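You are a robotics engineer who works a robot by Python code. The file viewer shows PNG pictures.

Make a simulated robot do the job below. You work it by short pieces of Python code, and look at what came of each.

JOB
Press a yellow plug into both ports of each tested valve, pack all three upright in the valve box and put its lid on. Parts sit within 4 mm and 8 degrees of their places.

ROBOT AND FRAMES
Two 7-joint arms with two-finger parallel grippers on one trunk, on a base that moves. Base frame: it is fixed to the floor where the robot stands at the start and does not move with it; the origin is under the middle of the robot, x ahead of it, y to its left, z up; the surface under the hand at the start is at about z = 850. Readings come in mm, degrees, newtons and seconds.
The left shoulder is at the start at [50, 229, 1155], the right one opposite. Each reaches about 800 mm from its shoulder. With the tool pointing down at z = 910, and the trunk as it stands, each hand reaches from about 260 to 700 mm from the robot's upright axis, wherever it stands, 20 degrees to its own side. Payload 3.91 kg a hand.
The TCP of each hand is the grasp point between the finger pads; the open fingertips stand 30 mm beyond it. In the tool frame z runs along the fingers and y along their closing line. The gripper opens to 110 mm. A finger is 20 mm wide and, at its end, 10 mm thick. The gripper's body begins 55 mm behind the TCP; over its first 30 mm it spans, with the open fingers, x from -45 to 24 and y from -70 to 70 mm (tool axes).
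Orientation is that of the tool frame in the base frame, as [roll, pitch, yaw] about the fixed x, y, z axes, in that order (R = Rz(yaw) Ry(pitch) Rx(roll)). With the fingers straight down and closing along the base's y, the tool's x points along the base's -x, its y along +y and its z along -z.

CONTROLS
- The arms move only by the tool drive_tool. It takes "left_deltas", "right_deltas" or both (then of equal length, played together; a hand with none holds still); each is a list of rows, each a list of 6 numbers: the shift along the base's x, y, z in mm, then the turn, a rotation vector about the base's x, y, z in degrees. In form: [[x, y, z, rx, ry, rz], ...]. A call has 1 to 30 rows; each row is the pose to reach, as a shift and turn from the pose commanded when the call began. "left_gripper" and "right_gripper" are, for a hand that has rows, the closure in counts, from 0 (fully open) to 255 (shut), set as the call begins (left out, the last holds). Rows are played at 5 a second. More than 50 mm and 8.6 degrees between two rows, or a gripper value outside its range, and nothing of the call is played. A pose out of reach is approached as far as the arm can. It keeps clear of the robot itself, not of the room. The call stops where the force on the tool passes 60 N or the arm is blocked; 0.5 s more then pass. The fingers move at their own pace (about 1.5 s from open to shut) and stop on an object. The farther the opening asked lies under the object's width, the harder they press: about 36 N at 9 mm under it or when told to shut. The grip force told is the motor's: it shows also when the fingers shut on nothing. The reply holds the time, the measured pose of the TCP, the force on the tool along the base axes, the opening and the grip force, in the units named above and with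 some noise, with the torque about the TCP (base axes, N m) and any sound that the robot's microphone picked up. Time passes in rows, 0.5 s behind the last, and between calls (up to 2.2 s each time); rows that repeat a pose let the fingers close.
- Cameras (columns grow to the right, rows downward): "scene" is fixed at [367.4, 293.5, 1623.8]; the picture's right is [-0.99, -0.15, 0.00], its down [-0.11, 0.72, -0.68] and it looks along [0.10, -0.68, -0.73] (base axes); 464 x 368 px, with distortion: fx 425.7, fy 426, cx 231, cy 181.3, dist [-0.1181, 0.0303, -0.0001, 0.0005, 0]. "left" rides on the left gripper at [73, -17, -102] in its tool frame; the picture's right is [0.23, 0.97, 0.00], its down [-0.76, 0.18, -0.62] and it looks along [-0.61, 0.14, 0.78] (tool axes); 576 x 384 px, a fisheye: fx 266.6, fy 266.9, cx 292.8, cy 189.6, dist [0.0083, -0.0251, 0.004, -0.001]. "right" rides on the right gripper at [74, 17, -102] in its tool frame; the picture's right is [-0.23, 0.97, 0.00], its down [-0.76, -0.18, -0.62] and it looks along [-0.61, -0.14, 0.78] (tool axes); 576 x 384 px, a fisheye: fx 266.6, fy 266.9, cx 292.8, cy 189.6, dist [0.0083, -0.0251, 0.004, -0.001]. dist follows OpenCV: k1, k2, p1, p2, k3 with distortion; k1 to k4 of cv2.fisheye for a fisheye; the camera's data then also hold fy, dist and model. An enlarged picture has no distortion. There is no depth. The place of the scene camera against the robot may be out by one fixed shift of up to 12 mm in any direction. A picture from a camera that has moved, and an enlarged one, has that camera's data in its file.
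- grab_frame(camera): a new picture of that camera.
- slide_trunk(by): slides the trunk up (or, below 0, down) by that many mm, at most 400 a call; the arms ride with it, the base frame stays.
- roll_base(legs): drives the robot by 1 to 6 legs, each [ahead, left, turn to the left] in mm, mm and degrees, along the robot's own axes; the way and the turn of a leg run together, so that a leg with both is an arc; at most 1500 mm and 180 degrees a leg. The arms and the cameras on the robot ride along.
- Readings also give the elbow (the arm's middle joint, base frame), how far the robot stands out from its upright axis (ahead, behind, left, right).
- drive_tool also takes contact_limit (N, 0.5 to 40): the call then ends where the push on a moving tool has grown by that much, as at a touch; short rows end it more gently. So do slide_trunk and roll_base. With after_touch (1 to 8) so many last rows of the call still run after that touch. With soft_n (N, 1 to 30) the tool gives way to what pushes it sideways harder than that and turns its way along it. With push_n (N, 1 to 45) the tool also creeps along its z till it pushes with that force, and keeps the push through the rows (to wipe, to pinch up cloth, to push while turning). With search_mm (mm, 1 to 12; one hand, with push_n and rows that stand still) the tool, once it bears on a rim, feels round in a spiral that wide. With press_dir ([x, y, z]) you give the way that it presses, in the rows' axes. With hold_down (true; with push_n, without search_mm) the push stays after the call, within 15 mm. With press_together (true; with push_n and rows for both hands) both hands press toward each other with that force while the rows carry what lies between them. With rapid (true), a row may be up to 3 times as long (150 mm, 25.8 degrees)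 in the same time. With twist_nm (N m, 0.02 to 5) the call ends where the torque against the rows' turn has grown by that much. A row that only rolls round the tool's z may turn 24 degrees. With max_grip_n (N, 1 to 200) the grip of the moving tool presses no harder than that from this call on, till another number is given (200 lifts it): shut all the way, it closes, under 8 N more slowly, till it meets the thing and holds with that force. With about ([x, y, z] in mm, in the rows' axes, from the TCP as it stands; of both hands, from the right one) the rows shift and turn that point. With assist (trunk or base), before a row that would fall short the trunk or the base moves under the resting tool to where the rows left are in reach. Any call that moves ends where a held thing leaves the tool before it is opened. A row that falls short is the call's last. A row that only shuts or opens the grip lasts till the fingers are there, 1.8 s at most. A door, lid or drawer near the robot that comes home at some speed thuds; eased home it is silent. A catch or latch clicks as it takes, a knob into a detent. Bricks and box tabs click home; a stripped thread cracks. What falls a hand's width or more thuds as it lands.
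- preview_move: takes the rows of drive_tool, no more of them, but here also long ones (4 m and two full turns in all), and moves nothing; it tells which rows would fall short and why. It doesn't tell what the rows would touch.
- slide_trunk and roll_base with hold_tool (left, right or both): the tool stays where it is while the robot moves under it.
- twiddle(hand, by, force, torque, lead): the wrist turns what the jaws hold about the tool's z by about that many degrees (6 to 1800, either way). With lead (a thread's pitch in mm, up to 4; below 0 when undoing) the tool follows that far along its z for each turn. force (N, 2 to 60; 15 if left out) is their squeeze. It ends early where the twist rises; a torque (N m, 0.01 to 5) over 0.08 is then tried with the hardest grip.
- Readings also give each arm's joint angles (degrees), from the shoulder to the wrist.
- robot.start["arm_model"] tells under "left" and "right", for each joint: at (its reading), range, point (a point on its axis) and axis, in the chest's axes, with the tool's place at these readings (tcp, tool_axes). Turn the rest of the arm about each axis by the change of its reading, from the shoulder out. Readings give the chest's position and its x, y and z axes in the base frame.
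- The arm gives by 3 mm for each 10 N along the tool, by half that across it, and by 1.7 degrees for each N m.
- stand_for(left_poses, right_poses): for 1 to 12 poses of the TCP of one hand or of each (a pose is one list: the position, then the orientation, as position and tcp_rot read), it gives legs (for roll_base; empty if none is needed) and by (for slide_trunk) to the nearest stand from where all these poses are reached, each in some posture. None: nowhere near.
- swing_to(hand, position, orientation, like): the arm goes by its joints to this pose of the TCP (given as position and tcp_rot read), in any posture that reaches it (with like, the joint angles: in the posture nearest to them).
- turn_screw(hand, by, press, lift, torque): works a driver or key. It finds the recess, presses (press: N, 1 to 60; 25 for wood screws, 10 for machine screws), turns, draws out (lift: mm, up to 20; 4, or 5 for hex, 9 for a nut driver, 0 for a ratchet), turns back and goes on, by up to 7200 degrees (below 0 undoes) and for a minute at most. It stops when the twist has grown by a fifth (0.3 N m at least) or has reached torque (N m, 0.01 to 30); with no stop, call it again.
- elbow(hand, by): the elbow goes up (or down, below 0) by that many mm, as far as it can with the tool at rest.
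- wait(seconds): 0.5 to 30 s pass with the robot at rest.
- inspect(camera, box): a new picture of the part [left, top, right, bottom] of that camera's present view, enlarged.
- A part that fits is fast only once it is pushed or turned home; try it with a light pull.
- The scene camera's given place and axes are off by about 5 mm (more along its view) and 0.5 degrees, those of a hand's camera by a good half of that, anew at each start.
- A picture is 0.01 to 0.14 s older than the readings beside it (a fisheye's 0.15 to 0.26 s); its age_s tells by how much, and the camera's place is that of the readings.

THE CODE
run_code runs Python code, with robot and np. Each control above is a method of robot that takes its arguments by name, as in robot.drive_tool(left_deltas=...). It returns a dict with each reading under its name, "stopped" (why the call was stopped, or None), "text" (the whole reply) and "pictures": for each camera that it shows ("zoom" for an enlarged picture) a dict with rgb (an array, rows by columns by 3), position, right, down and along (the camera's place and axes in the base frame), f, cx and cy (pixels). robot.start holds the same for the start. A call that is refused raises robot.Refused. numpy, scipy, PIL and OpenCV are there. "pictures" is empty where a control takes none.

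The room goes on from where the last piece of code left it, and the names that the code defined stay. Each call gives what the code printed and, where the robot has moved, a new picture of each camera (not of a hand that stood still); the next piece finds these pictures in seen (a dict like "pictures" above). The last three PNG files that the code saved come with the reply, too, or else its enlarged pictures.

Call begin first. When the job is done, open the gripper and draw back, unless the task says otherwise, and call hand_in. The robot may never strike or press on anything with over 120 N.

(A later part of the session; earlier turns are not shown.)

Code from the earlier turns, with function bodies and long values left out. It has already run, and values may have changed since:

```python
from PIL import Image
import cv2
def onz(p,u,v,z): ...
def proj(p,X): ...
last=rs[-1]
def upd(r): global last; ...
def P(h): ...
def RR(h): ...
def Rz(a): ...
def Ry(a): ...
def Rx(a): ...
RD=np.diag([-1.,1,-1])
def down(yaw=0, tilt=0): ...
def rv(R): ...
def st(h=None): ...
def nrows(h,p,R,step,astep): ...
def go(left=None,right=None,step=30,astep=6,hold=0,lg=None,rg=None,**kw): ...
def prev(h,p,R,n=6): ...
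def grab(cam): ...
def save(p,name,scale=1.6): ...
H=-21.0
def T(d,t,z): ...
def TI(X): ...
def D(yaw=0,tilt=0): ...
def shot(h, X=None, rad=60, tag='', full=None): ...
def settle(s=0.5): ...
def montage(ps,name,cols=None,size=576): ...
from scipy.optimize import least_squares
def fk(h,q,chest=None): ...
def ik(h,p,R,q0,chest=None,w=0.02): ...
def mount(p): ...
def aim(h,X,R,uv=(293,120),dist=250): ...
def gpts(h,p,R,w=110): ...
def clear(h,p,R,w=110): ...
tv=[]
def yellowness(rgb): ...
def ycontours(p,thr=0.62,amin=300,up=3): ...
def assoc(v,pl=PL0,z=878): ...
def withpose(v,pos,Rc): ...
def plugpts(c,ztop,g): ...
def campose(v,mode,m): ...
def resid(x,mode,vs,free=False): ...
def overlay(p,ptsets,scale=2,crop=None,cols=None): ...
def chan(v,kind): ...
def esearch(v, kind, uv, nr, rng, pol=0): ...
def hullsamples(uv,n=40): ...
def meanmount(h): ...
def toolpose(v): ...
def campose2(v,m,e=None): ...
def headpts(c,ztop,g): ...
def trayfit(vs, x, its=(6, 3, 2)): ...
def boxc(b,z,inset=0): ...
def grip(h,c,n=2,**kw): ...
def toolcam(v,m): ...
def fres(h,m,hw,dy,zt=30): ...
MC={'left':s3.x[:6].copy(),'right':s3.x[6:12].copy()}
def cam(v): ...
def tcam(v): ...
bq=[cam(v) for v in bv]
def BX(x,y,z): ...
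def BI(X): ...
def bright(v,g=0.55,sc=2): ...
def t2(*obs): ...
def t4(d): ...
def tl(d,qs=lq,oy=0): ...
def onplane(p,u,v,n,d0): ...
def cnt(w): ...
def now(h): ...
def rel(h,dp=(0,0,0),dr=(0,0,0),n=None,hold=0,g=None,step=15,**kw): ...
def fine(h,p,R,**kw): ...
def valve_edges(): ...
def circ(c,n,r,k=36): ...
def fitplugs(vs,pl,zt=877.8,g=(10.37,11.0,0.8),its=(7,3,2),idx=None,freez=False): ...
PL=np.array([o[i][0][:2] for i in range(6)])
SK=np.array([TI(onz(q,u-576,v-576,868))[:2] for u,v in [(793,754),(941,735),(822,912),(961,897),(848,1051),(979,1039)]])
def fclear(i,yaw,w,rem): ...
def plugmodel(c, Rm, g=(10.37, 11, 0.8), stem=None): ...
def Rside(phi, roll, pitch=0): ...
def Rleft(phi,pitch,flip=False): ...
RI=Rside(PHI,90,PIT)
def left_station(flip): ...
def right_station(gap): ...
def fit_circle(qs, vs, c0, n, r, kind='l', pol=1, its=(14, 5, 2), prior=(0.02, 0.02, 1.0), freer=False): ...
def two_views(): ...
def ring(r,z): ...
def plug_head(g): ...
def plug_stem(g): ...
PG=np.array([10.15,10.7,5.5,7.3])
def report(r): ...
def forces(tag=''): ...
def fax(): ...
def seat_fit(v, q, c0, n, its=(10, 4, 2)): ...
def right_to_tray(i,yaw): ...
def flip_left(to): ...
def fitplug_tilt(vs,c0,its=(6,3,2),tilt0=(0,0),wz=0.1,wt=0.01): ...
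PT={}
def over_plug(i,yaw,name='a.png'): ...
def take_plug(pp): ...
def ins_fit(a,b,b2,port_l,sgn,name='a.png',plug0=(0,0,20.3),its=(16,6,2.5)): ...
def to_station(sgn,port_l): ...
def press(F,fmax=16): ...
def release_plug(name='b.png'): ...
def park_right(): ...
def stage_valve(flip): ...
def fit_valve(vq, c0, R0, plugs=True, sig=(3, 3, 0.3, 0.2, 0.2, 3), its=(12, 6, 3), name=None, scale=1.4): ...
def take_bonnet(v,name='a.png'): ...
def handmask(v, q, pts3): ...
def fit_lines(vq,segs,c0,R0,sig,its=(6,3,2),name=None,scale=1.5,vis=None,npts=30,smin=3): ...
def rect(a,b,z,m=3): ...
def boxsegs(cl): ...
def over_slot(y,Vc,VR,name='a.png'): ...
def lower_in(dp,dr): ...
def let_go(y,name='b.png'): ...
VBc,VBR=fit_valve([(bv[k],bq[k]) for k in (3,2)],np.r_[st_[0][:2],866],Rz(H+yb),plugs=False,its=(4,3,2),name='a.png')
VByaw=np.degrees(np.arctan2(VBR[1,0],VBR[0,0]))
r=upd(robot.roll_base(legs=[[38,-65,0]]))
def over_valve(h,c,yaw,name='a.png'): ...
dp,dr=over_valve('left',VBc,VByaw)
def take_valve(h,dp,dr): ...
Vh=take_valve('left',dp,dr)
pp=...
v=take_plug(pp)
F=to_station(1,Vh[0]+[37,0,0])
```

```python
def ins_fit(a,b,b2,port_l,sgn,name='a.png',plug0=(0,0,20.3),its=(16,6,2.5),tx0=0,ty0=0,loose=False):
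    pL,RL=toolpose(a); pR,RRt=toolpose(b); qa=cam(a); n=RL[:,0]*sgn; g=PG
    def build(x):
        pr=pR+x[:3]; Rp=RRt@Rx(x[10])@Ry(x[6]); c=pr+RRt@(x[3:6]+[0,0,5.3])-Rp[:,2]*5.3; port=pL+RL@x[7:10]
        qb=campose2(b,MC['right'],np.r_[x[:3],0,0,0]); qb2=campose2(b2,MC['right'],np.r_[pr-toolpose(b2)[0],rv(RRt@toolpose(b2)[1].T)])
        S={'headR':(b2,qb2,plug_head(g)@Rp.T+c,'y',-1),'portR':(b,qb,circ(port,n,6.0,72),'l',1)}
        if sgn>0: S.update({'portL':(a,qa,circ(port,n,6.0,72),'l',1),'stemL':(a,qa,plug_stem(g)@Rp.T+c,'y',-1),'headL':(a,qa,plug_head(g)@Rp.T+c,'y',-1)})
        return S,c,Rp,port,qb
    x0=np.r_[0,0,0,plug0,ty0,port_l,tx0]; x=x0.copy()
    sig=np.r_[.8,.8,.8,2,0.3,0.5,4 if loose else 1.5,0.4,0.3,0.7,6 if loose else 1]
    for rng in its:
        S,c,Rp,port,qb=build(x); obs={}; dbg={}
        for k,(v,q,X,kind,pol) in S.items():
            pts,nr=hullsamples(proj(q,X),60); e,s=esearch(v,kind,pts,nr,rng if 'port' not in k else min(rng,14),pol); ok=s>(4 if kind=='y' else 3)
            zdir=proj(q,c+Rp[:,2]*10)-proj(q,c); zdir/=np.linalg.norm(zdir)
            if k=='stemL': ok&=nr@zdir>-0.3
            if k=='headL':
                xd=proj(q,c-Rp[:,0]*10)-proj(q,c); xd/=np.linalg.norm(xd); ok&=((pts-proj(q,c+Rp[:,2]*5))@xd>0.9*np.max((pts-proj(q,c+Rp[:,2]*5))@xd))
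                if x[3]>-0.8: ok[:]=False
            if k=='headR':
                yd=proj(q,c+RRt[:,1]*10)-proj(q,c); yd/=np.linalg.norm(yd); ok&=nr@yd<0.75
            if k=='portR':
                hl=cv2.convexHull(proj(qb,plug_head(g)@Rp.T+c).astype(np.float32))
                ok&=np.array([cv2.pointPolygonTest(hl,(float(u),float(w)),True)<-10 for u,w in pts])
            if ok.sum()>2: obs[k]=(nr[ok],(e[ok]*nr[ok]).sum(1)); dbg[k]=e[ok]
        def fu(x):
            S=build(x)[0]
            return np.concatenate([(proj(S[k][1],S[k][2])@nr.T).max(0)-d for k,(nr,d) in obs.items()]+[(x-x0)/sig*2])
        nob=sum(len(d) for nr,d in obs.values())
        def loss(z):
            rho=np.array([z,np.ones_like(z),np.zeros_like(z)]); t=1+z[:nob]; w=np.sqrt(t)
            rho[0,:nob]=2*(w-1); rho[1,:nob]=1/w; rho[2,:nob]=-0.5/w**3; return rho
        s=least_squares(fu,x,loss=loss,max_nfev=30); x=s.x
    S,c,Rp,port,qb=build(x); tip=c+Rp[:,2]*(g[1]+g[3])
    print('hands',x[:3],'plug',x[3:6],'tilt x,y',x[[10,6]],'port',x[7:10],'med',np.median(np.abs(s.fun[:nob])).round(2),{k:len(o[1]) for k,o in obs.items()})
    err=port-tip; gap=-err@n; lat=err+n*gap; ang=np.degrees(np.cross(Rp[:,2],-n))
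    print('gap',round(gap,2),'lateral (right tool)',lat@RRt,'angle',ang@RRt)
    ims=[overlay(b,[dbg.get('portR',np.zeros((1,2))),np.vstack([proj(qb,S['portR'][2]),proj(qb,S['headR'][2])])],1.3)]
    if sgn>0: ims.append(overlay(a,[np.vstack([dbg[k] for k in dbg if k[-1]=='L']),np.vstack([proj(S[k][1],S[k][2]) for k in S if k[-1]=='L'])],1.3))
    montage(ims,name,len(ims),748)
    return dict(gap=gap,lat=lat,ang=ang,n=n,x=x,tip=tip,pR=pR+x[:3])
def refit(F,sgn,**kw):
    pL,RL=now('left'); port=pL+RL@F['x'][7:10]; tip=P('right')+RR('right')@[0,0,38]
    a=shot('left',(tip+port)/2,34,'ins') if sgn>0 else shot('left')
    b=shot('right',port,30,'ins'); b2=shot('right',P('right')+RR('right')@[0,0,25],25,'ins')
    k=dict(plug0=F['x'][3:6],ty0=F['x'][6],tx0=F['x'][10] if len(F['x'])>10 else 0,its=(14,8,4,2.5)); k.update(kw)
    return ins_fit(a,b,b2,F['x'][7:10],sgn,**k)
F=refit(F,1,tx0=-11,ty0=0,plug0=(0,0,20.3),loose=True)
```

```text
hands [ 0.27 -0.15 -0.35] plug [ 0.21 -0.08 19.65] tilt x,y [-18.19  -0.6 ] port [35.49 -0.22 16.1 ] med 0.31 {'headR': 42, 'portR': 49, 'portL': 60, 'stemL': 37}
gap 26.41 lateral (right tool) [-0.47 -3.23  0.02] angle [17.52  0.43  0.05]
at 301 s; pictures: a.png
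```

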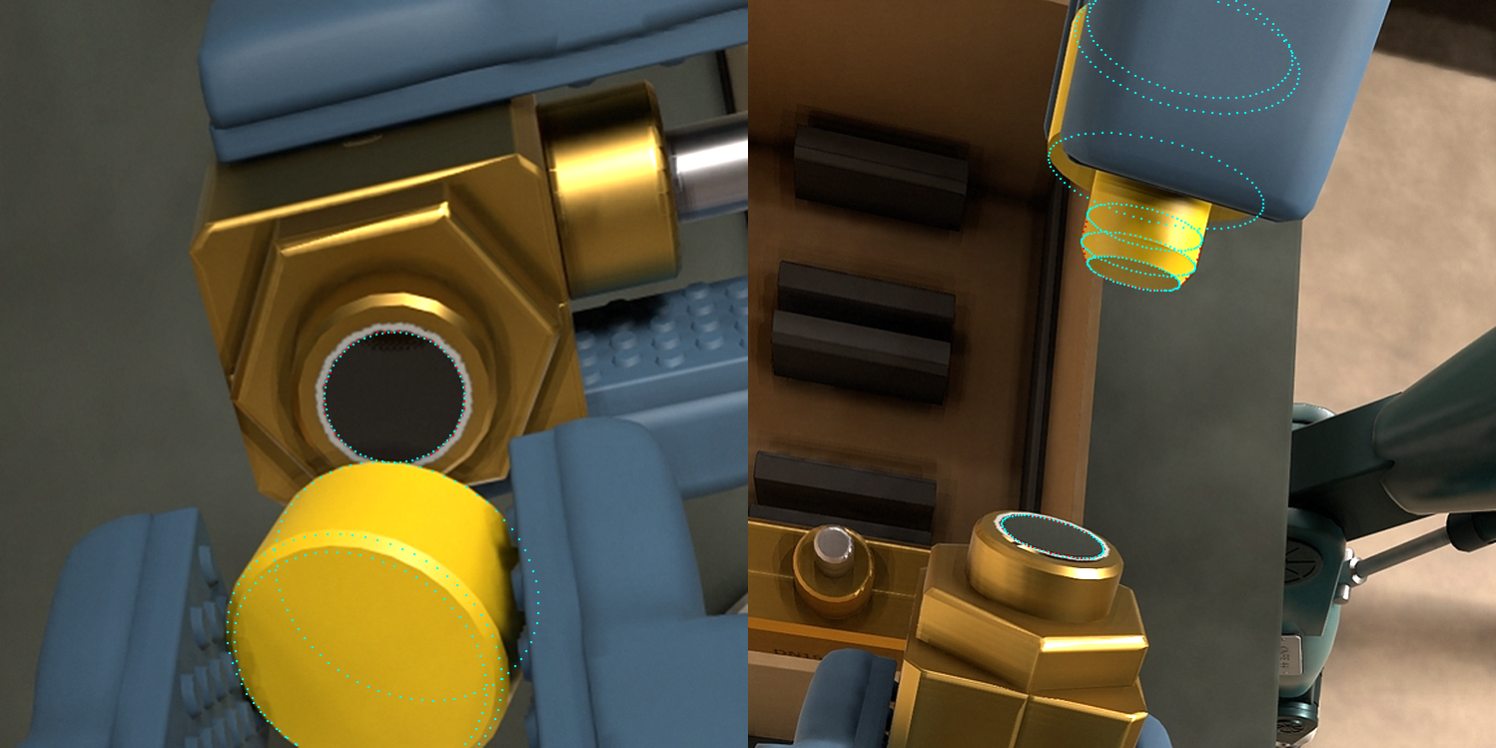

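```python
Rpl=Rx(F['x'][10])@Ry(F['x'][6]); tipl=F['x'][3:6]+[0,0,5.3]+Rpl[:,2]*12.7
Rh=D(-8,0)@Rpl.T; SKc=T(*SK[0],868)
go(right=right_station(110)); go(right=(SKc+[0,0,130]-Rh@tipl,Rh)); go(right=(SKc+[0,0,45]-Rh@tipl,Rh)); settle(); fine('right',SKc+[0,0,28]-Rh@tipl,Rh); settle(0.7); st('right')
v=shot('right',SKc,36,'socket'); q=cam(v); tp,tR=toolpose(v)
for k in (3,2,7):
    print([ (TI(a_),round(b_,2),round(c_,2)) for a_,b_,c_ in [fit_circle([cam(tv[k])],[tv[k]],SKc,[0,0,1],6.2,its=(4,2),freer=True)]])
Image.fromarray(overlay(v,[proj(q,circ(SKc,[0,0,1],9.3,60)),proj(q,circ(SKc,[0,0,1],6.3,60)),proj(q,(plug_head(PG)@Rpl.T+tipl-Rpl[:,2]*18)@tR.T+tp)],1.6)).save('a.png')
```

```text
!! right off by 2.1 mm 0.2 deg
  !! right off by 4.6 mm 0.2 deg
  fine right [  2.88  -1.54 -16.96] [-0.12 -0.12  0.18]
right [ 353.  -484.7  931.6] [-161.9   -0.9  150.9] F [-0.01, 0.21, -0.12] w 20.9 g 35.7 q [96.2, 22.0, -107.3, 97.2, -87.8, 92.5, -97.7]
[(array([ 500.4 , -333.42,  868.  ]), np.float64(6.0), 0.06)]
[(array([ 500.63, -333.34,  868.  ]), np.float64(6.0), 0.08)]
[(array([ 499.89, -333.15,  868.  ]), np.float64(6.04), 0.07)]
at 308 s; pictures: scene, right, a.png
```

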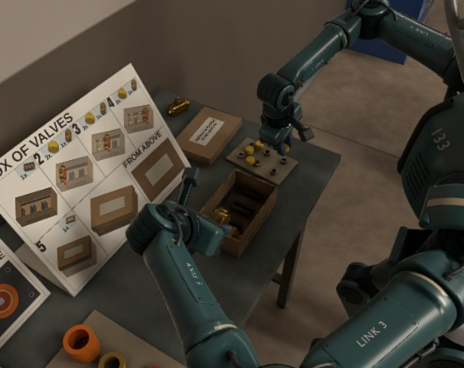

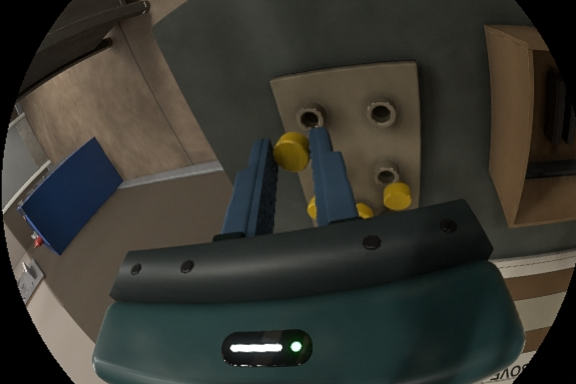

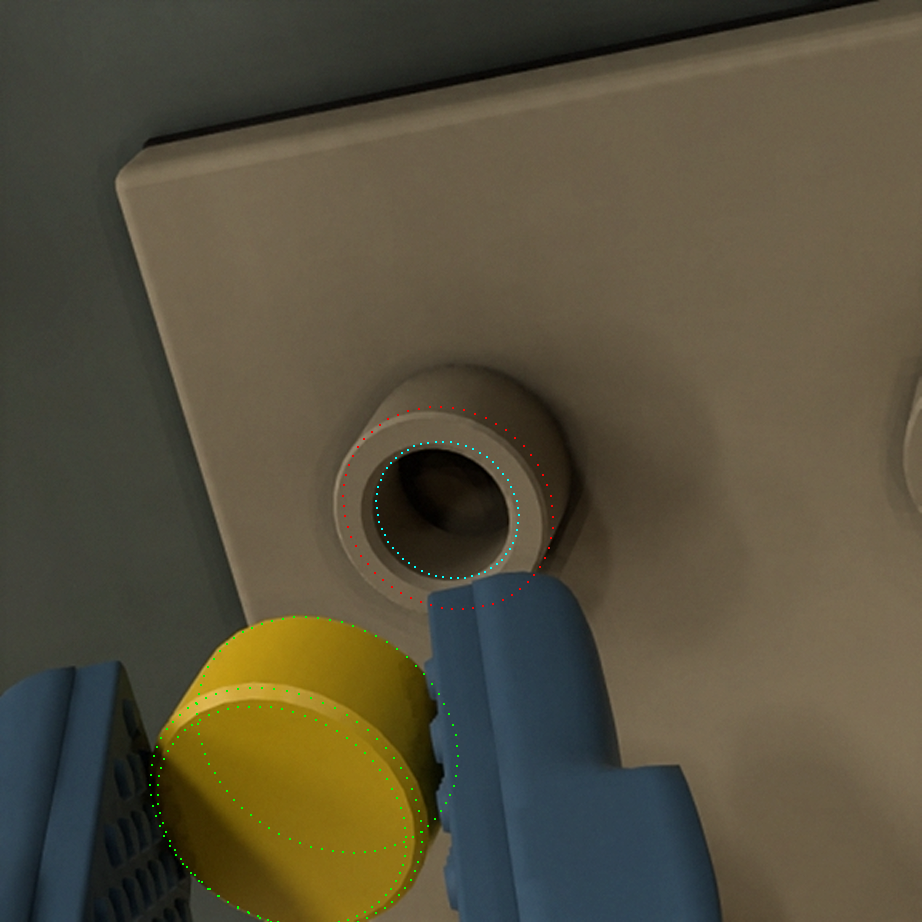

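```python
sc_,rr,e=fit_circle([q],[v],SKc,[0,0,1],6.0,its=(8,4,2)); print(TI(sc_),e)
d=sc_+[0,0,4]-(tp+tR@tipl); print(d)
rel('right',d,n=4,hold=2,contact_limit=2); st('right')
for i in range(7):
    rel('right',[0,0,-1.3],n=1,hold=3); print(i,(now('right')[0]+RR('right')@tipl)[2].round(1),last['right_mean force'],last['right_width'])
    if np.linalg.norm(last['right_mean force'])>2: break
v=shot('right',SKc+[0,0,8],30,'socket'); save(bright(v,.7,1.4),'a.png',1)
```

```text
[ 499.94 -333.35  869.09] 0.05503371366703291
[ -1.12   0.66 -22.55]
right [ 351.9 -483.9  910.6] [-161.9   -0.7  150.9] F [-0.19, 0.06, 0.15] w 20.9 g 36.4 q [94.0, 21.6, -108.5, 96.7, -89.8, 90.7, -97.3]
0 872.6 [0.04, -0.23, -0.06] 20.9
1 871.2 [0.03, -0.26, -0.36] 20.9
2 870.5 [0.0, 0.01, -0.03] 20.9
3 868.5 [0.11, 0.08, 0.14] 20.9
4 867.1 [0.04, 0.15, 0.02] 20.9
5 866.2 [-0.59, 0.88, 0.18] 20.9
6 865.2 [-1.03, 0.32, 2.39] 20.9
at 316 s; pictures: scene, right, a.png
```

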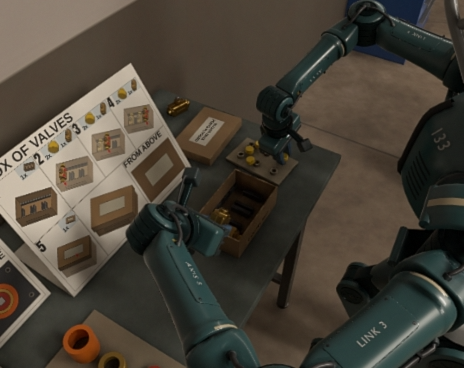

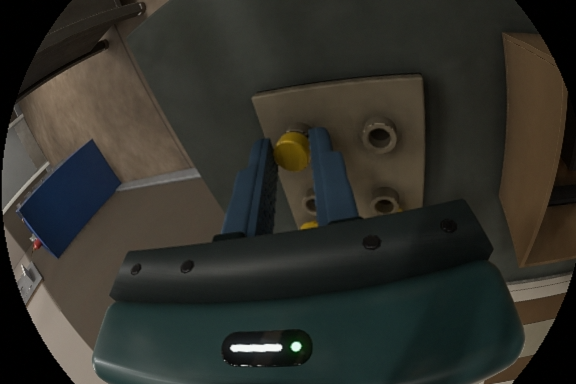

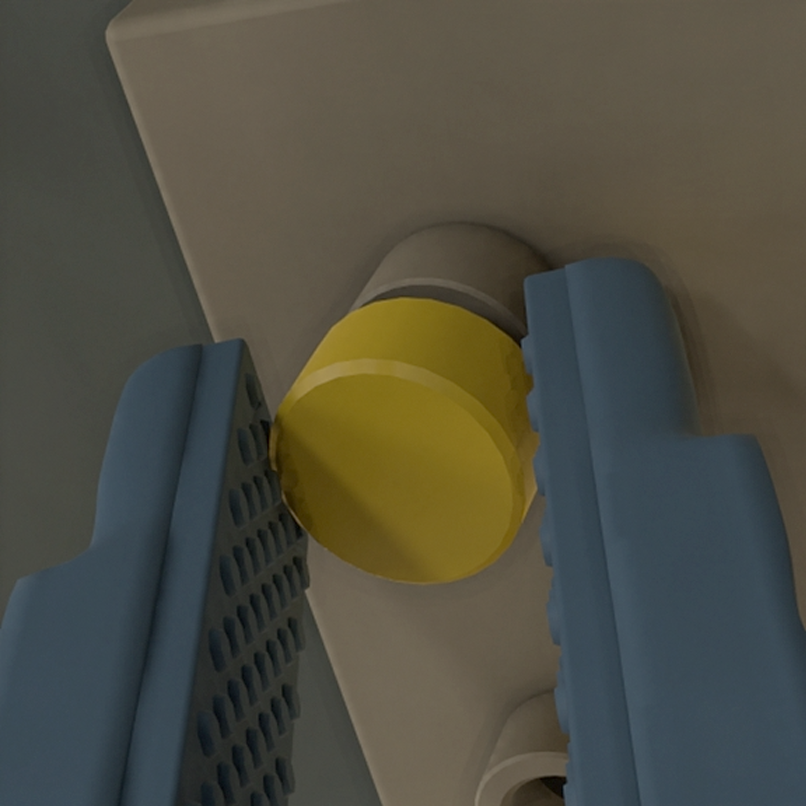

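```python
rel('right',[0,0,0.4],n=1,hold=1); grip('right',cnt(31),4); settle(); st('right')
rel('right',-RR('right')[:,2]*32,n=4); 
PT[2]=np.r_[TI(sc_)[:2],879.7,0,0]
go(right=(T(*PT[2][:2],935),D(-8,0))); settle()
pp=over_plug(2,-8)
```

```text
right [ 350.7 -483.4  899.7] [-161.6   -0.5  150.8] F [0.16, 0.05, 0.09] w 31.0 g 0.1 q [93.0, 21.0, -109.2, 96.0, -90.9, 90.1, -97.0]
  !! right off by 2.7 mm 0.1 deg
  fine right [ -1.52  -0.92 -11.83] [-0.01  0.04  0.13]
plug seen at [ 499.62 -334.19  879.7     0.01   -0.  ] 0.27 vs [ 499.94 -333.35  879.7     0.      0.  ] in tool [-0.95 -0.8  41.45]
at 322 s; pictures: scene, right, a.png
```

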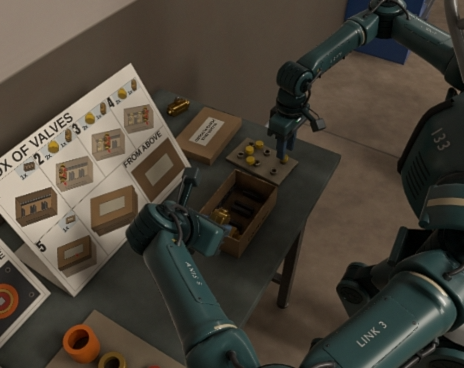

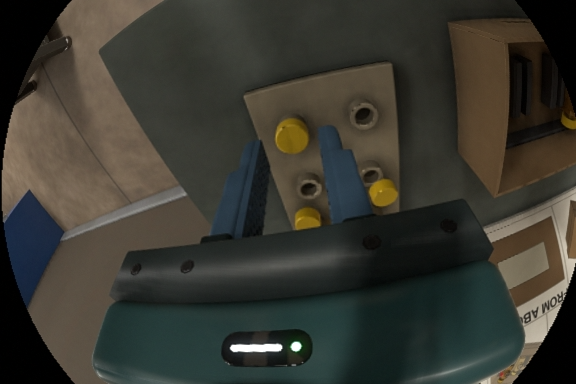

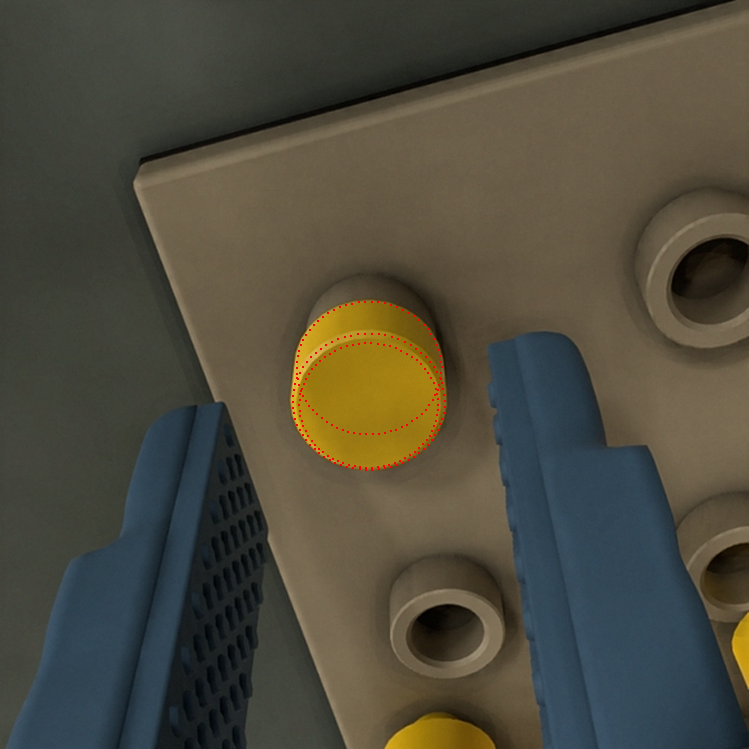

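```python
def plug_in_tool(v,x0=(0,0,20.5,0,0),sig=(2,2,0.5,6,6),its=(14,7,3),side=True):
    q=tcam(v); x0=np.array(x0,float); x=x0.copy()
    def M(x):
        Rp=Rx(x[3])@Ry(x[4]); return plug_head(PG+[0.08,0,0,0])@Rp.T+x[:3]+[0,0,5.3]-Rp[:,2]*5.3
    yd=proj(q,[0,10,25])-proj(q,[0,0,25]); yd/=np.linalg.norm(yd)
    for rng in its:
        pts,nr=hullsamples(proj(q,M(x)),60); e,s=esearch(v,'y',pts,nr,rng,-1); ok=s>4
        if not side: ok&=nr@yd<0.75
        nr=nr[ok]; d=(e[ok]*nr).sum(1)
        s=least_squares(lambda x:np.r_[(proj(q,M(x))@nr.T).max(0)-d,(x-x0)/sig],x,loss='soft_l1'); x=s.x
    return x,round(float(np.median(np.abs(s.fun))),2),proj(q,M(x))
def take_plug(pp):
    X,tp,tR,R=pp
    r=rel('right',X-R[:,2]*20.5-tp,rv(R@tR.T),n=5,contact_limit=4); settle(0.8)
    if r['stopped']: print('STOPPED',r['stopped']); return None
    for k in range(3):
        v=shot('right',P('right')+RR('right')@[0,0,26],26,'plugat'); x,e,_=plug_in_tool(v); print('  plug in tool',x,e)
        if abs(x[1])<0.25 and abs(x[0])<0.8: break
        rel('right',RR('right')@[x[0],x[1],0],n=1,hold=3)
    grip('right',255,6,max_grip_n=4); grip('right',255,4,max_grip_n=200); st('right')
    rel('right',[0,0,50],n=5); settle(0.7)
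    v=shot('right',P('right')+RR('right')@[0,0,26],26,'plugheld'); x,e,uv=plug_in_tool(v,sig=(2,0.3,0.5,8,6),side=False); print('held',x,e,last['right_width'],last['right_grasp_force'])
    Image.fromarray(overlay(v,[uv],1.0)).save('b.png')
    return x
xp=take_plug(pp)
```

```text
plug in tool [ 0.91  0.02 20.41  0.01  3.94] 0.24
  plug in tool [-0.42 -0.28 20.47 -0.52  3.17] 0.24
  plug in tool [ 0.43  0.45 20.15 -0.95  3.11] 0.2
right [ 346.2 -491.4  901. ] [-180.    -0.1  150.8] F [0.08, 0.25, 0.03] w 19.3 g 33.3 q [89.9, 34.9, -103.6, 105.4, -93.6, 76.9, -100.8]
held [-0.29  0.22 20.68  4.52  0.35] 0.36 19.3 33.7
at 332 s; pictures: scene, right, b.png
```

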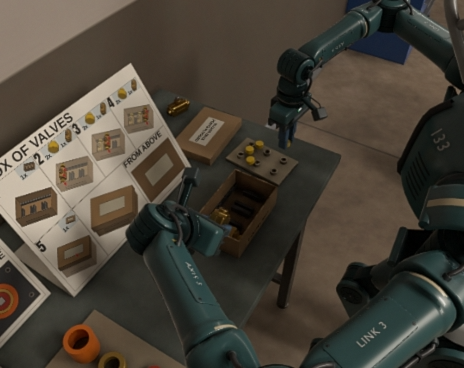

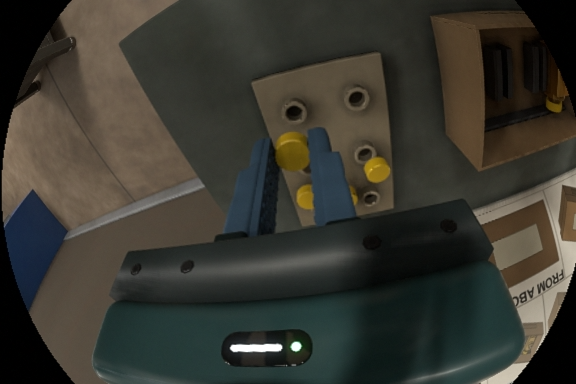

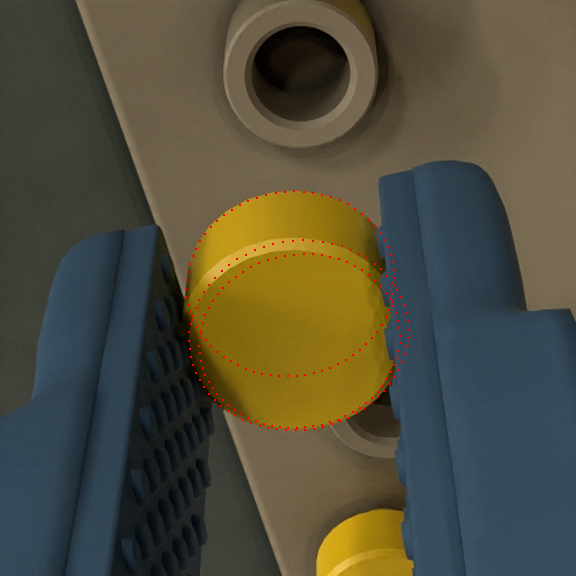

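```python
F=to_station(1,np.array([35.5,-0.2,16.2]))
```

```text
fine right [  9.27  15.1  -16.5 ] [ 0.11  0.08 -0.02]
hands [ 2.01 -0.54  0.16] plug [-0.04  0.07 20.39] tilt x,y [ 0.18 -0.36] port [35.38 -0.25 16.46] med 0.3 {'headR': 45, 'portR': 53, 'portL': 60, 'stemL': 37}
gap 22.43 lateral (right tool) [ 2.3  -0.66  0.02] angle [-0.61  0.05 -0.  ]
at 339 s; pictures: scene, right, a.png
```

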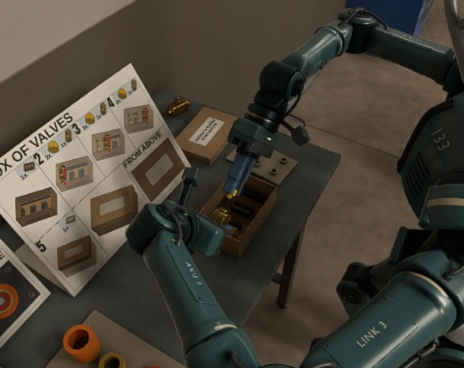

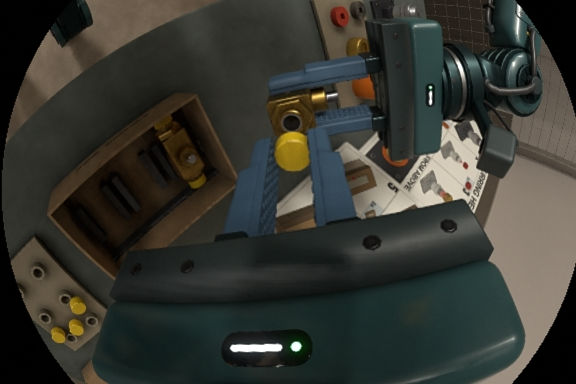

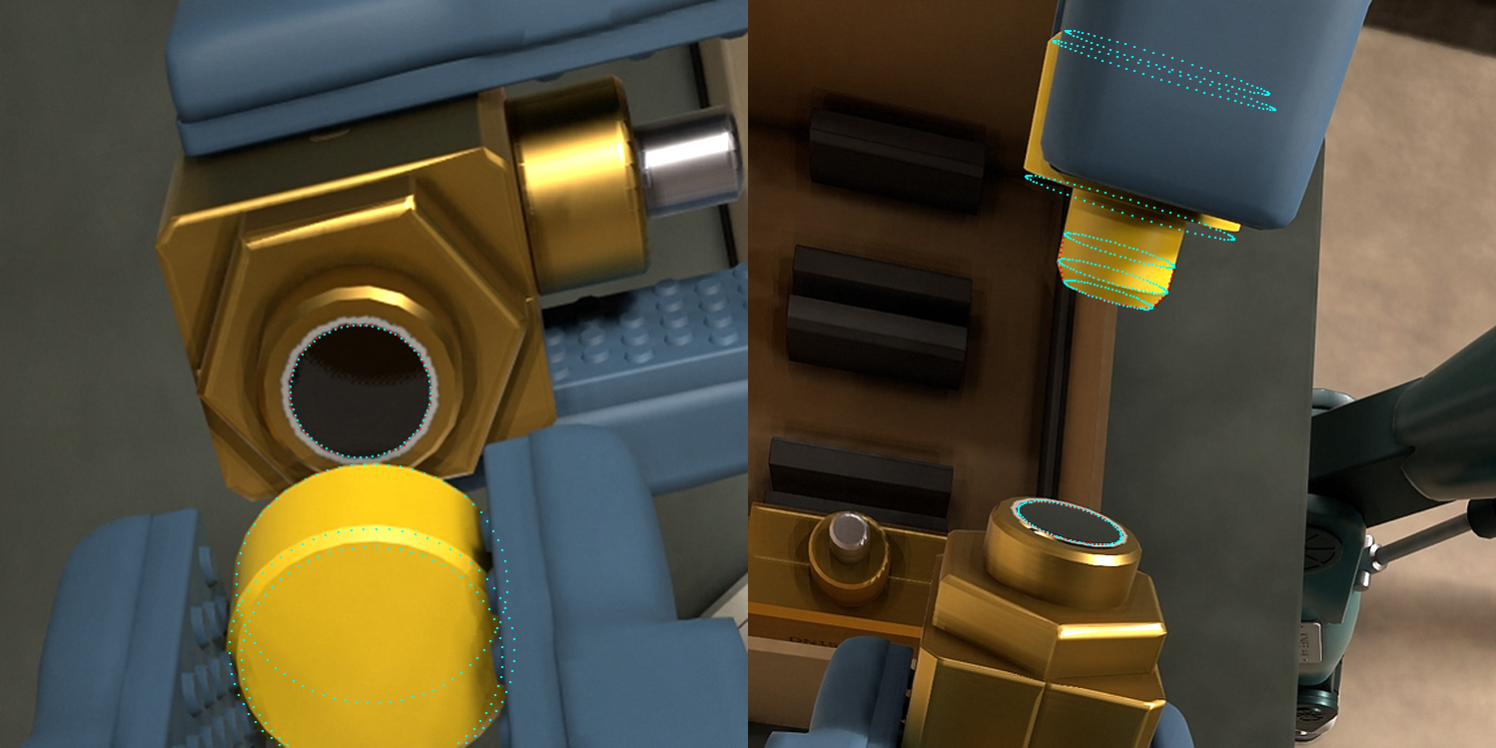

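```python
def closer(F,sgn,gap=13):
    rel('right',F['lat']-F['n']*(F['gap']-gap),n=3,hold=2); settle(0.6); return refit(F,sgn)
F=closer(F,1)
if np.linalg.norm(F['lat'])<1.5:
    ok=press(F)
    if ok: a,b=release_plug()
```

```text
hands [ 1.79 -0.66 -0.16] plug [-0.17  0.16 20.59] tilt x,y [0.79 0.15] port [35.34 -0.21 16.57] med 0.25 {'headR': 45, 'portR': 28, 'portL': 60, 'stemL': 37}
gap 13.39 lateral (right tool) [-1.15 -0.13 -0.01] angle [-1.47 -0.77 -0.01]
0 FR [-1.02  0.7  -0.64] FL [ 0.56 -0.96  0.77] dist 74.7 w 27.7 19.3
1.5 FR [-0.73  0.62 -1.66] FL [ 0.66 -1.09  1.71] dist 72.7 w 27.7 19.3
3.0 FR [-0.78  0.87 -2.75] FL [ 1.14 -0.87  3.03] dist 72.2 w 27.7 19.3
4.5 FR [-0.21  0.62 -4.46] FL [ 0.11 -0.77  4.86] dist 72.0 w 27.7 19.3
6.0 FR [-0.16  0.82 -4.94] FL [ 0.56 -1.02  5.86] dist 69.9 w 27.7 19.3
7.5 FR [ 0.99  0.83 -6.39] FL [-0.89 -0.79  6.24] dist 70.2 w 27.7 19.3
9.0 FR [ 0.3   0.37 -7.91] FL [-0.14 -0.89  7.91] dist 67.9 w 27.7 19.3
  >> heard: snap
10.5 FR [-1.09  0.74 -6.05] FL [ 0.99 -1.05  6.01] dist 68.2 w 27.7 19.3
12.0 FR [-1.35  0.29 -6.87] FL [ 1.19 -0.68  6.81] dist 65.4 w 27.7 19.3
13.5 FR [-1.25  0.45 -7.43] FL [ 1.24 -0.6   8.11] dist 65.4 w 27.7 19.3
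15.0 FR [ -1.01  -0.16 -10.93] FL [ 1.35 -0.05 10.8 ] dist 65.3 w 27.7 19.3
16.5 FR [ -0.75  -0.52 -12.42] FL [ 0.52  0.64 12.16] dist 65.3 w 27.7 19.3
pull FR [-1.16  1.57  2.53] FL [ 1.33 -1.88 -2.49] dist 66.0 w 27.7 19.3
holds a pull: True
zero FR [-1.51  0.13  0.93] FL [ 1.44 -1.04 -0.83] dist 67.7 w 27.7 19.3
off FR [-0.31 -0.03  0.01] FL [ 0.22 -0.3  -0.02] dist 111.9 w 27.7 35.5
at 358 s; pictures: scene, right, a.png, b.png
```

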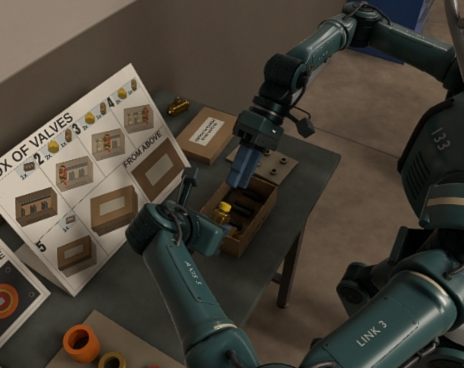

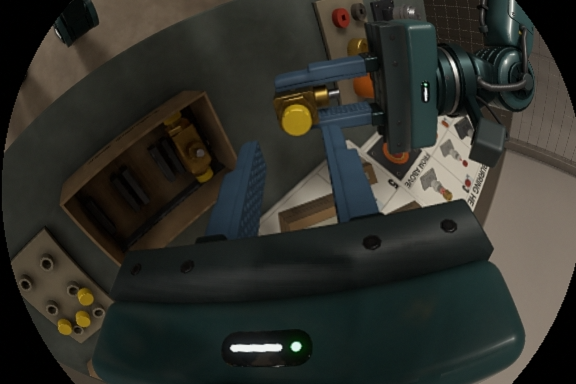

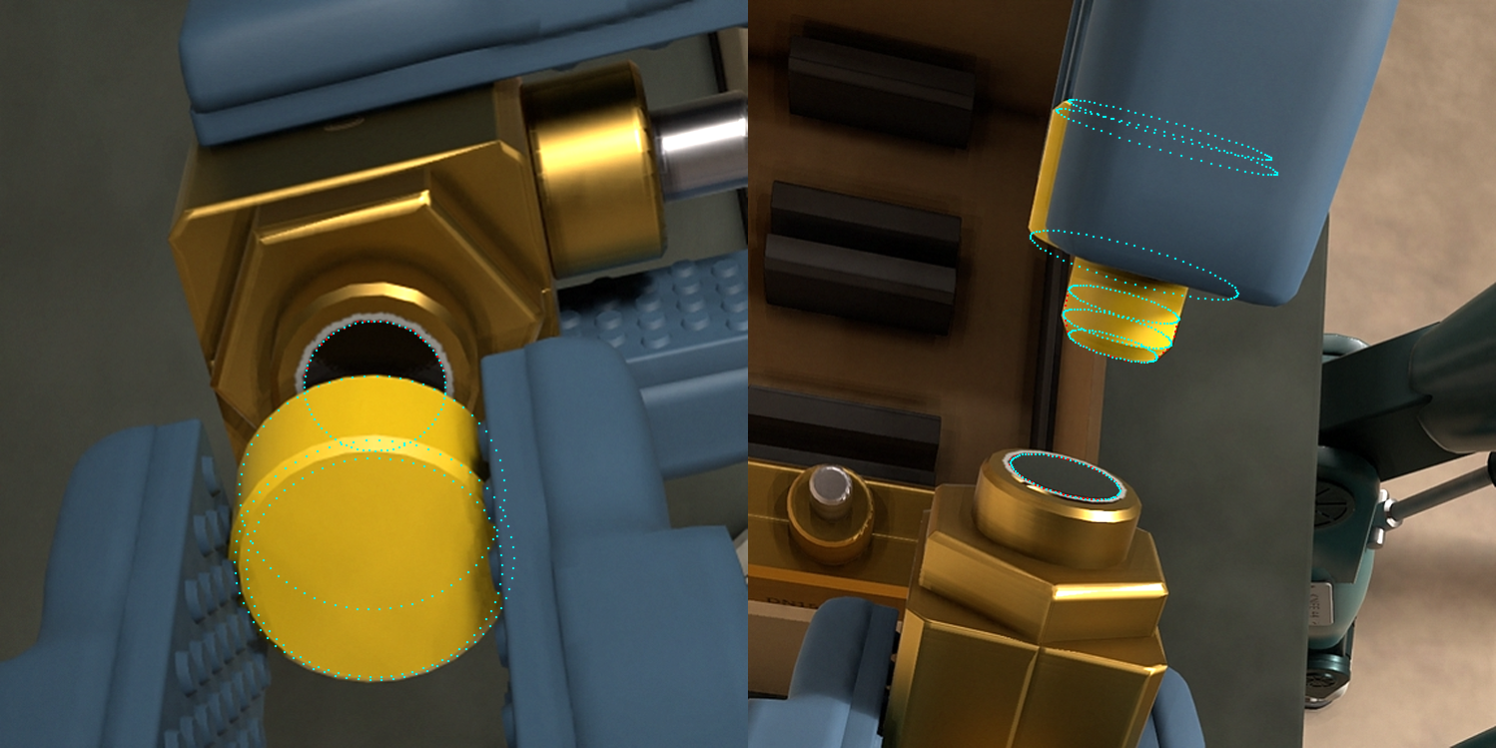

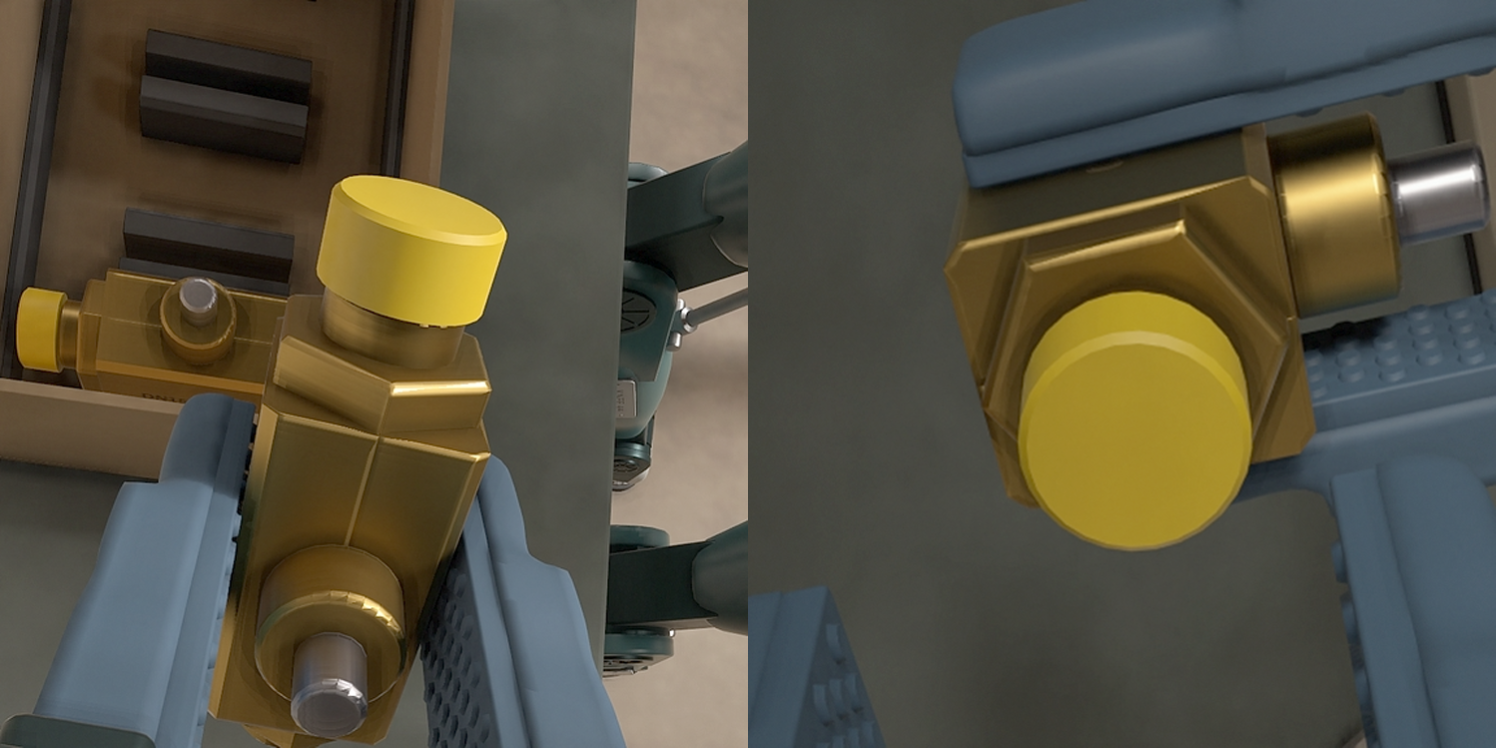

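```python
port1=F['x'][7:10].copy()
go(right=right_station(110)); go(right=(T(*PL[5],1030),D(-45,0))); go(right=(T(*PL[5],1000),D(-97,0))); flip_left(1); st()
pp=over_plug(5,-97)
xp=take_plug(pp)
```

```text
!! right off by 2.2 mm 0.2 deg
  !! left off by 2.0 mm 0.4 deg
left [ 465.1 -156.7 1003.1] [-179.8   44.7   64. ] F [0.6, 0.1, -4.3] w 27.7 g 36.1 q [112.6, 67.2, -123.4, 103.6, -38.9, 60.8, 100.1]
right [ 437.2 -508.2  998.9] [179.5   0.1  62.1] F [0.4, -0.8, 0.6] w 35.5 g 0.0 q [101.5, 24.6, -103.2, 82.2, -78.8, 83.2, -27.2]
  !! right off by 2.0 mm 0.3 deg
  fine right [ -0.73   1.61 -38.35] [-0.12 -0.27 -0.01]
plug seen at [ 591.91 -318.12  878.42    0.     -0.01] 0.16 vs [ 591.14 -318.35  878.42    0.      0.  ] in tool [ 0.45  1.08 42.02]
  plug in tool [ 0.43  0.64 17.75 -0.95  1.88] 0.31
  plug in tool [-0.36 -0.22 17.53 -0.33  1.17] 0.3
right [ 439.4 -508.   896.4] [179.8   0.   62.2] F [-0.17, 0.1, 0.62] w 19.7 g 33.1 q [91.5, 23.1, -107.1, 79.9, -85.8, 74.0, -26.9]
held [-0.88  0.2  18.87  2.59 -0.83] 0.32 19.7 32.6
at 384 s; pictures: scene, right, left, a.png, b.png
```

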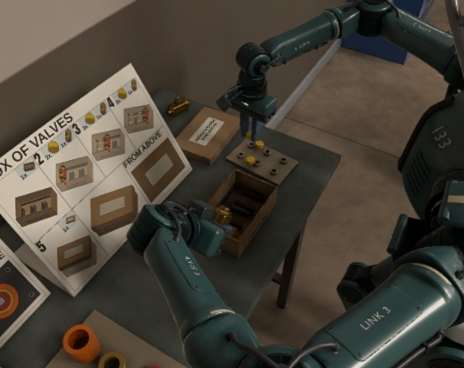

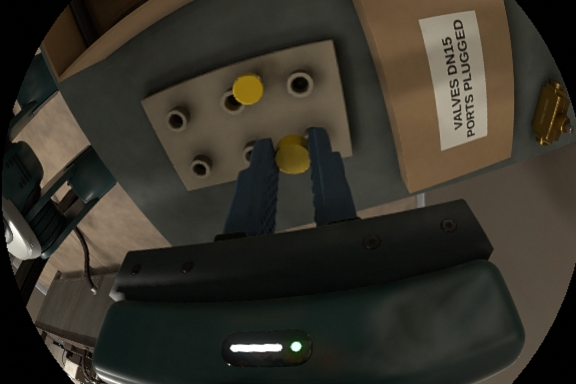

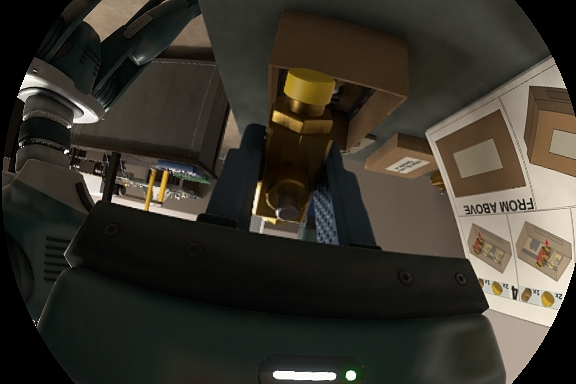

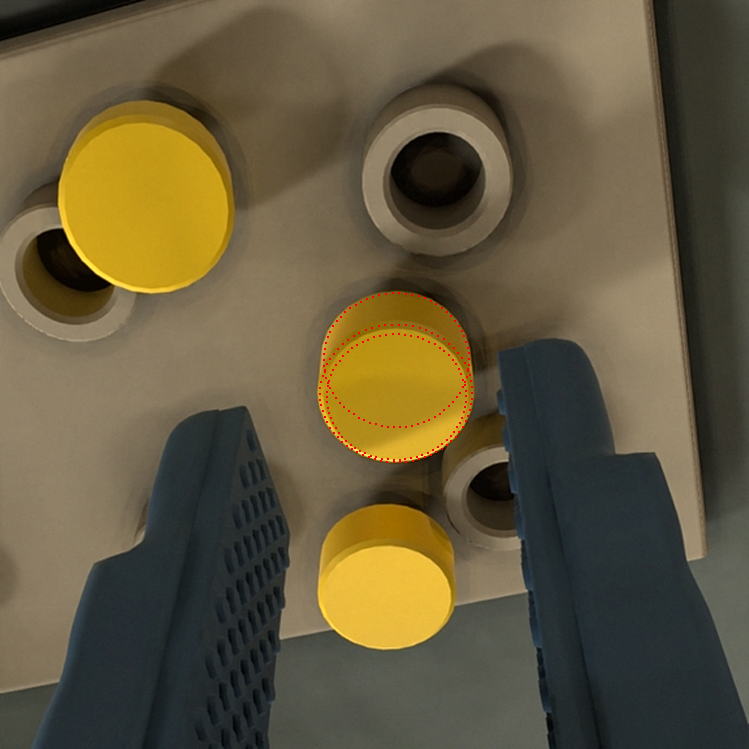

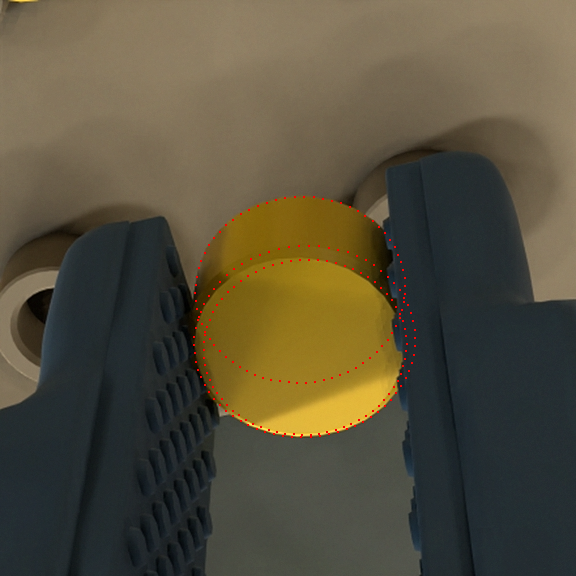

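```python
def to_station(sgn,port_l,plug0=(0,0,20.3),ty0=0):
    go(right=(P('right')+[0,0,90],None)); go(right=right_station(110)); go(right=right_station(45)); settle()
    pL,RL=now('left'); n=RL[:,0]*sgn
    fine('right',pL+RL@port_l+n*(plug0[2]+18+24),RI); settle(0.7)
    tip=P('right')+RR('right')@[0,0,38]; port=pL+RL@port_l
    a=shot('left',(tip+port)/2,34,'ins') if sgn>0 else shot('left')
    b=shot('right',port,30,'ins'); b2=shot('right',P('right')+RR('right')@[0,0,25],25,'ins')
    return ins_fit(a,b,b2,port_l,sgn,its=(20,12,5,2.5),plug0=plug0,ty0=ty0)
F=to_station(-1,np.array([port1[0]-74,0,16.6]),plug0=(-0.4,0,18.0))
F=closer(F,-1)
```

```text
!! right off by 2.8 mm 0.3 deg
  fine right [  5.23  12.31 -15.55] [-0.21 -0.26 -0.46]
hands [ 1.37 -0.62 -0.46] plug [-0.56  0.22 18.53] tilt x,y [0.13 0.42] port [-38.75  -0.21  16.37] med 0.5 {'headR': 44, 'portR': 57}
gap 22.92 lateral (right tool) [ 1.45  0.71 -0.01] angle [-0.58 -0.1   0.  ]
hands [ 0.84 -0.71  0.2 ] plug [-0.68  0.2  18.8 ] tilt x,y [0.23 0.68] port [-38.66  -0.36  16.34] med 0.34 {'headR': 44, 'portR': 34}
gap 13.28 lateral (right tool) [ 0.41  0.54 -0.01] angle [-0.69 -0.36  0.01]
at 394 s; pictures: scene, right, a.png
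```

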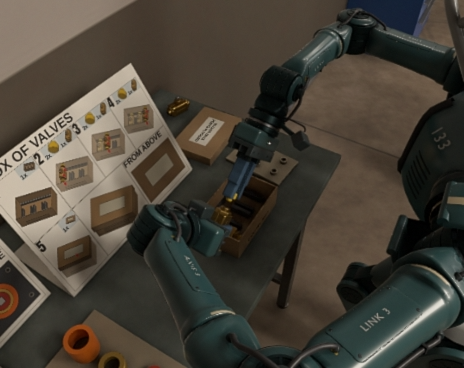

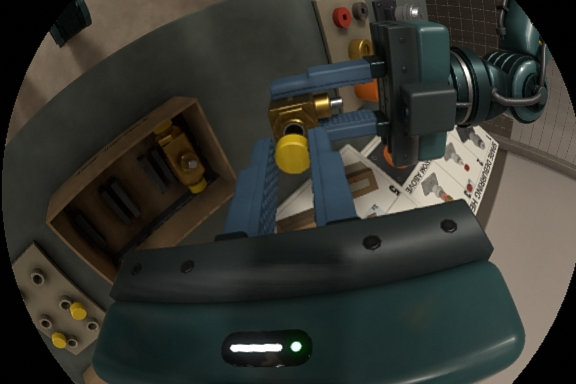

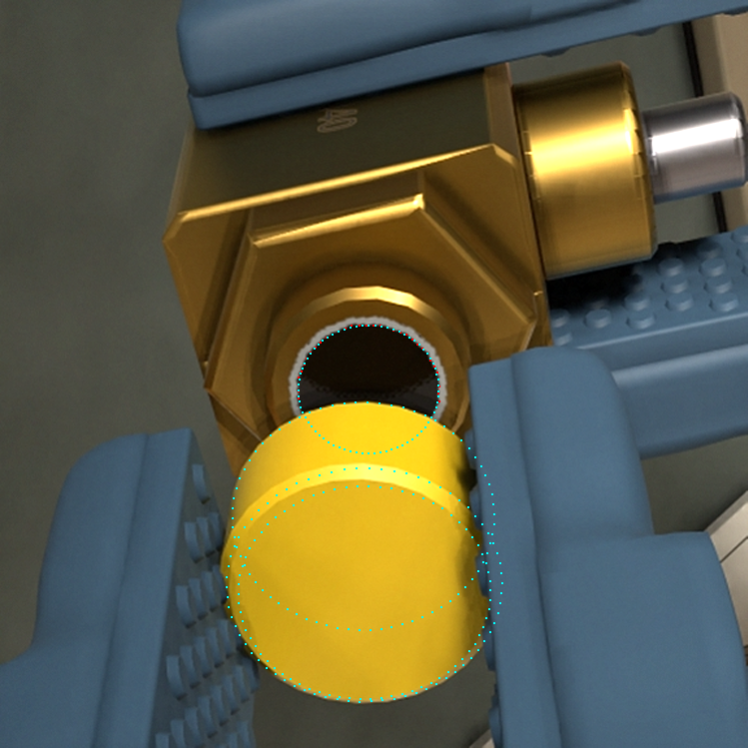

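```python
ok=press(F)
if ok: a,b=release_plug()
```

```text
0 FR [ 0.21 -1.1  -0.75] FL [0.08 0.87 0.21] dist 75.5 w 27.7 19.7
1.5 FR [-0.32 -0.71 -1.68] FL [0.17 0.2  1.65] dist 75.3 w 27.7 19.7
3.0 FR [ 0.81 -1.43 -2.9 ] FL [-0.61  0.91  3.18] dist 75.3 w 27.7 19.7
4.5 FR [ 0.35 -0.98 -3.7 ] FL [-0.15  0.56  3.87] dist 75.0 w 27.7 19.7
6.0 FR [ 0.48 -1.1  -5.35] FL [-0.09  0.76  5.25] dist 74.2 w 27.7 19.3
7.5 FR [ 0.74 -1.22 -5.49] FL [-1.26  1.5   6.42] dist 73.3 w 27.7 19.3
9.0 FR [ 1.21 -1.03 -7.38] FL [-0.63  1.38  7.7 ] dist 73.5 w 27.7 19.3
  >> heard: snap
10.5 FR [ 0.19 -1.13 -6.09] FL [-0.02  1.01  6.34] dist 70.2 w 27.7 19.3
12.0 FR [ 0.63 -0.66 -6.19] FL [-0.47  0.46  6.74] dist 69.7 w 27.7 19.3
13.5 FR [ 1.17 -0.68 -8.66] FL [-1.25  0.9   8.69] dist 69.1 w 27.7 19.3
15.0 FR [  1.02  -0.5  -10.06] FL [-1.08  0.83  9.79] dist 68.6 w 27.7 19.3
16.5 FR [  0.86  -0.96 -11.74] FL [-0.58  0.7  11.86] dist 68.0 w 27.7 19.3
pull FR [-0.27  0.88  1.7 ] FL [-0.18 -1.23 -1.73] dist 68.1 w 27.7 19.3
pull FR [-0.07  0.46  3.93] FL [ 0.3  -1.1  -3.55] dist 67.3 w 27.7 19.3
holds a pull: True
zero FR [-0.48  0.06  0.9 ] FL [ 0.34  0.39 -0.45] dist 70.4 w 27.7 19.3
off FR [0.04 0.04 0.07] FL [-0.22 -0.12 -0.11] dist 115.3 w 27.7 35.5
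at 412 s; pictures: scene, right, b.png
```

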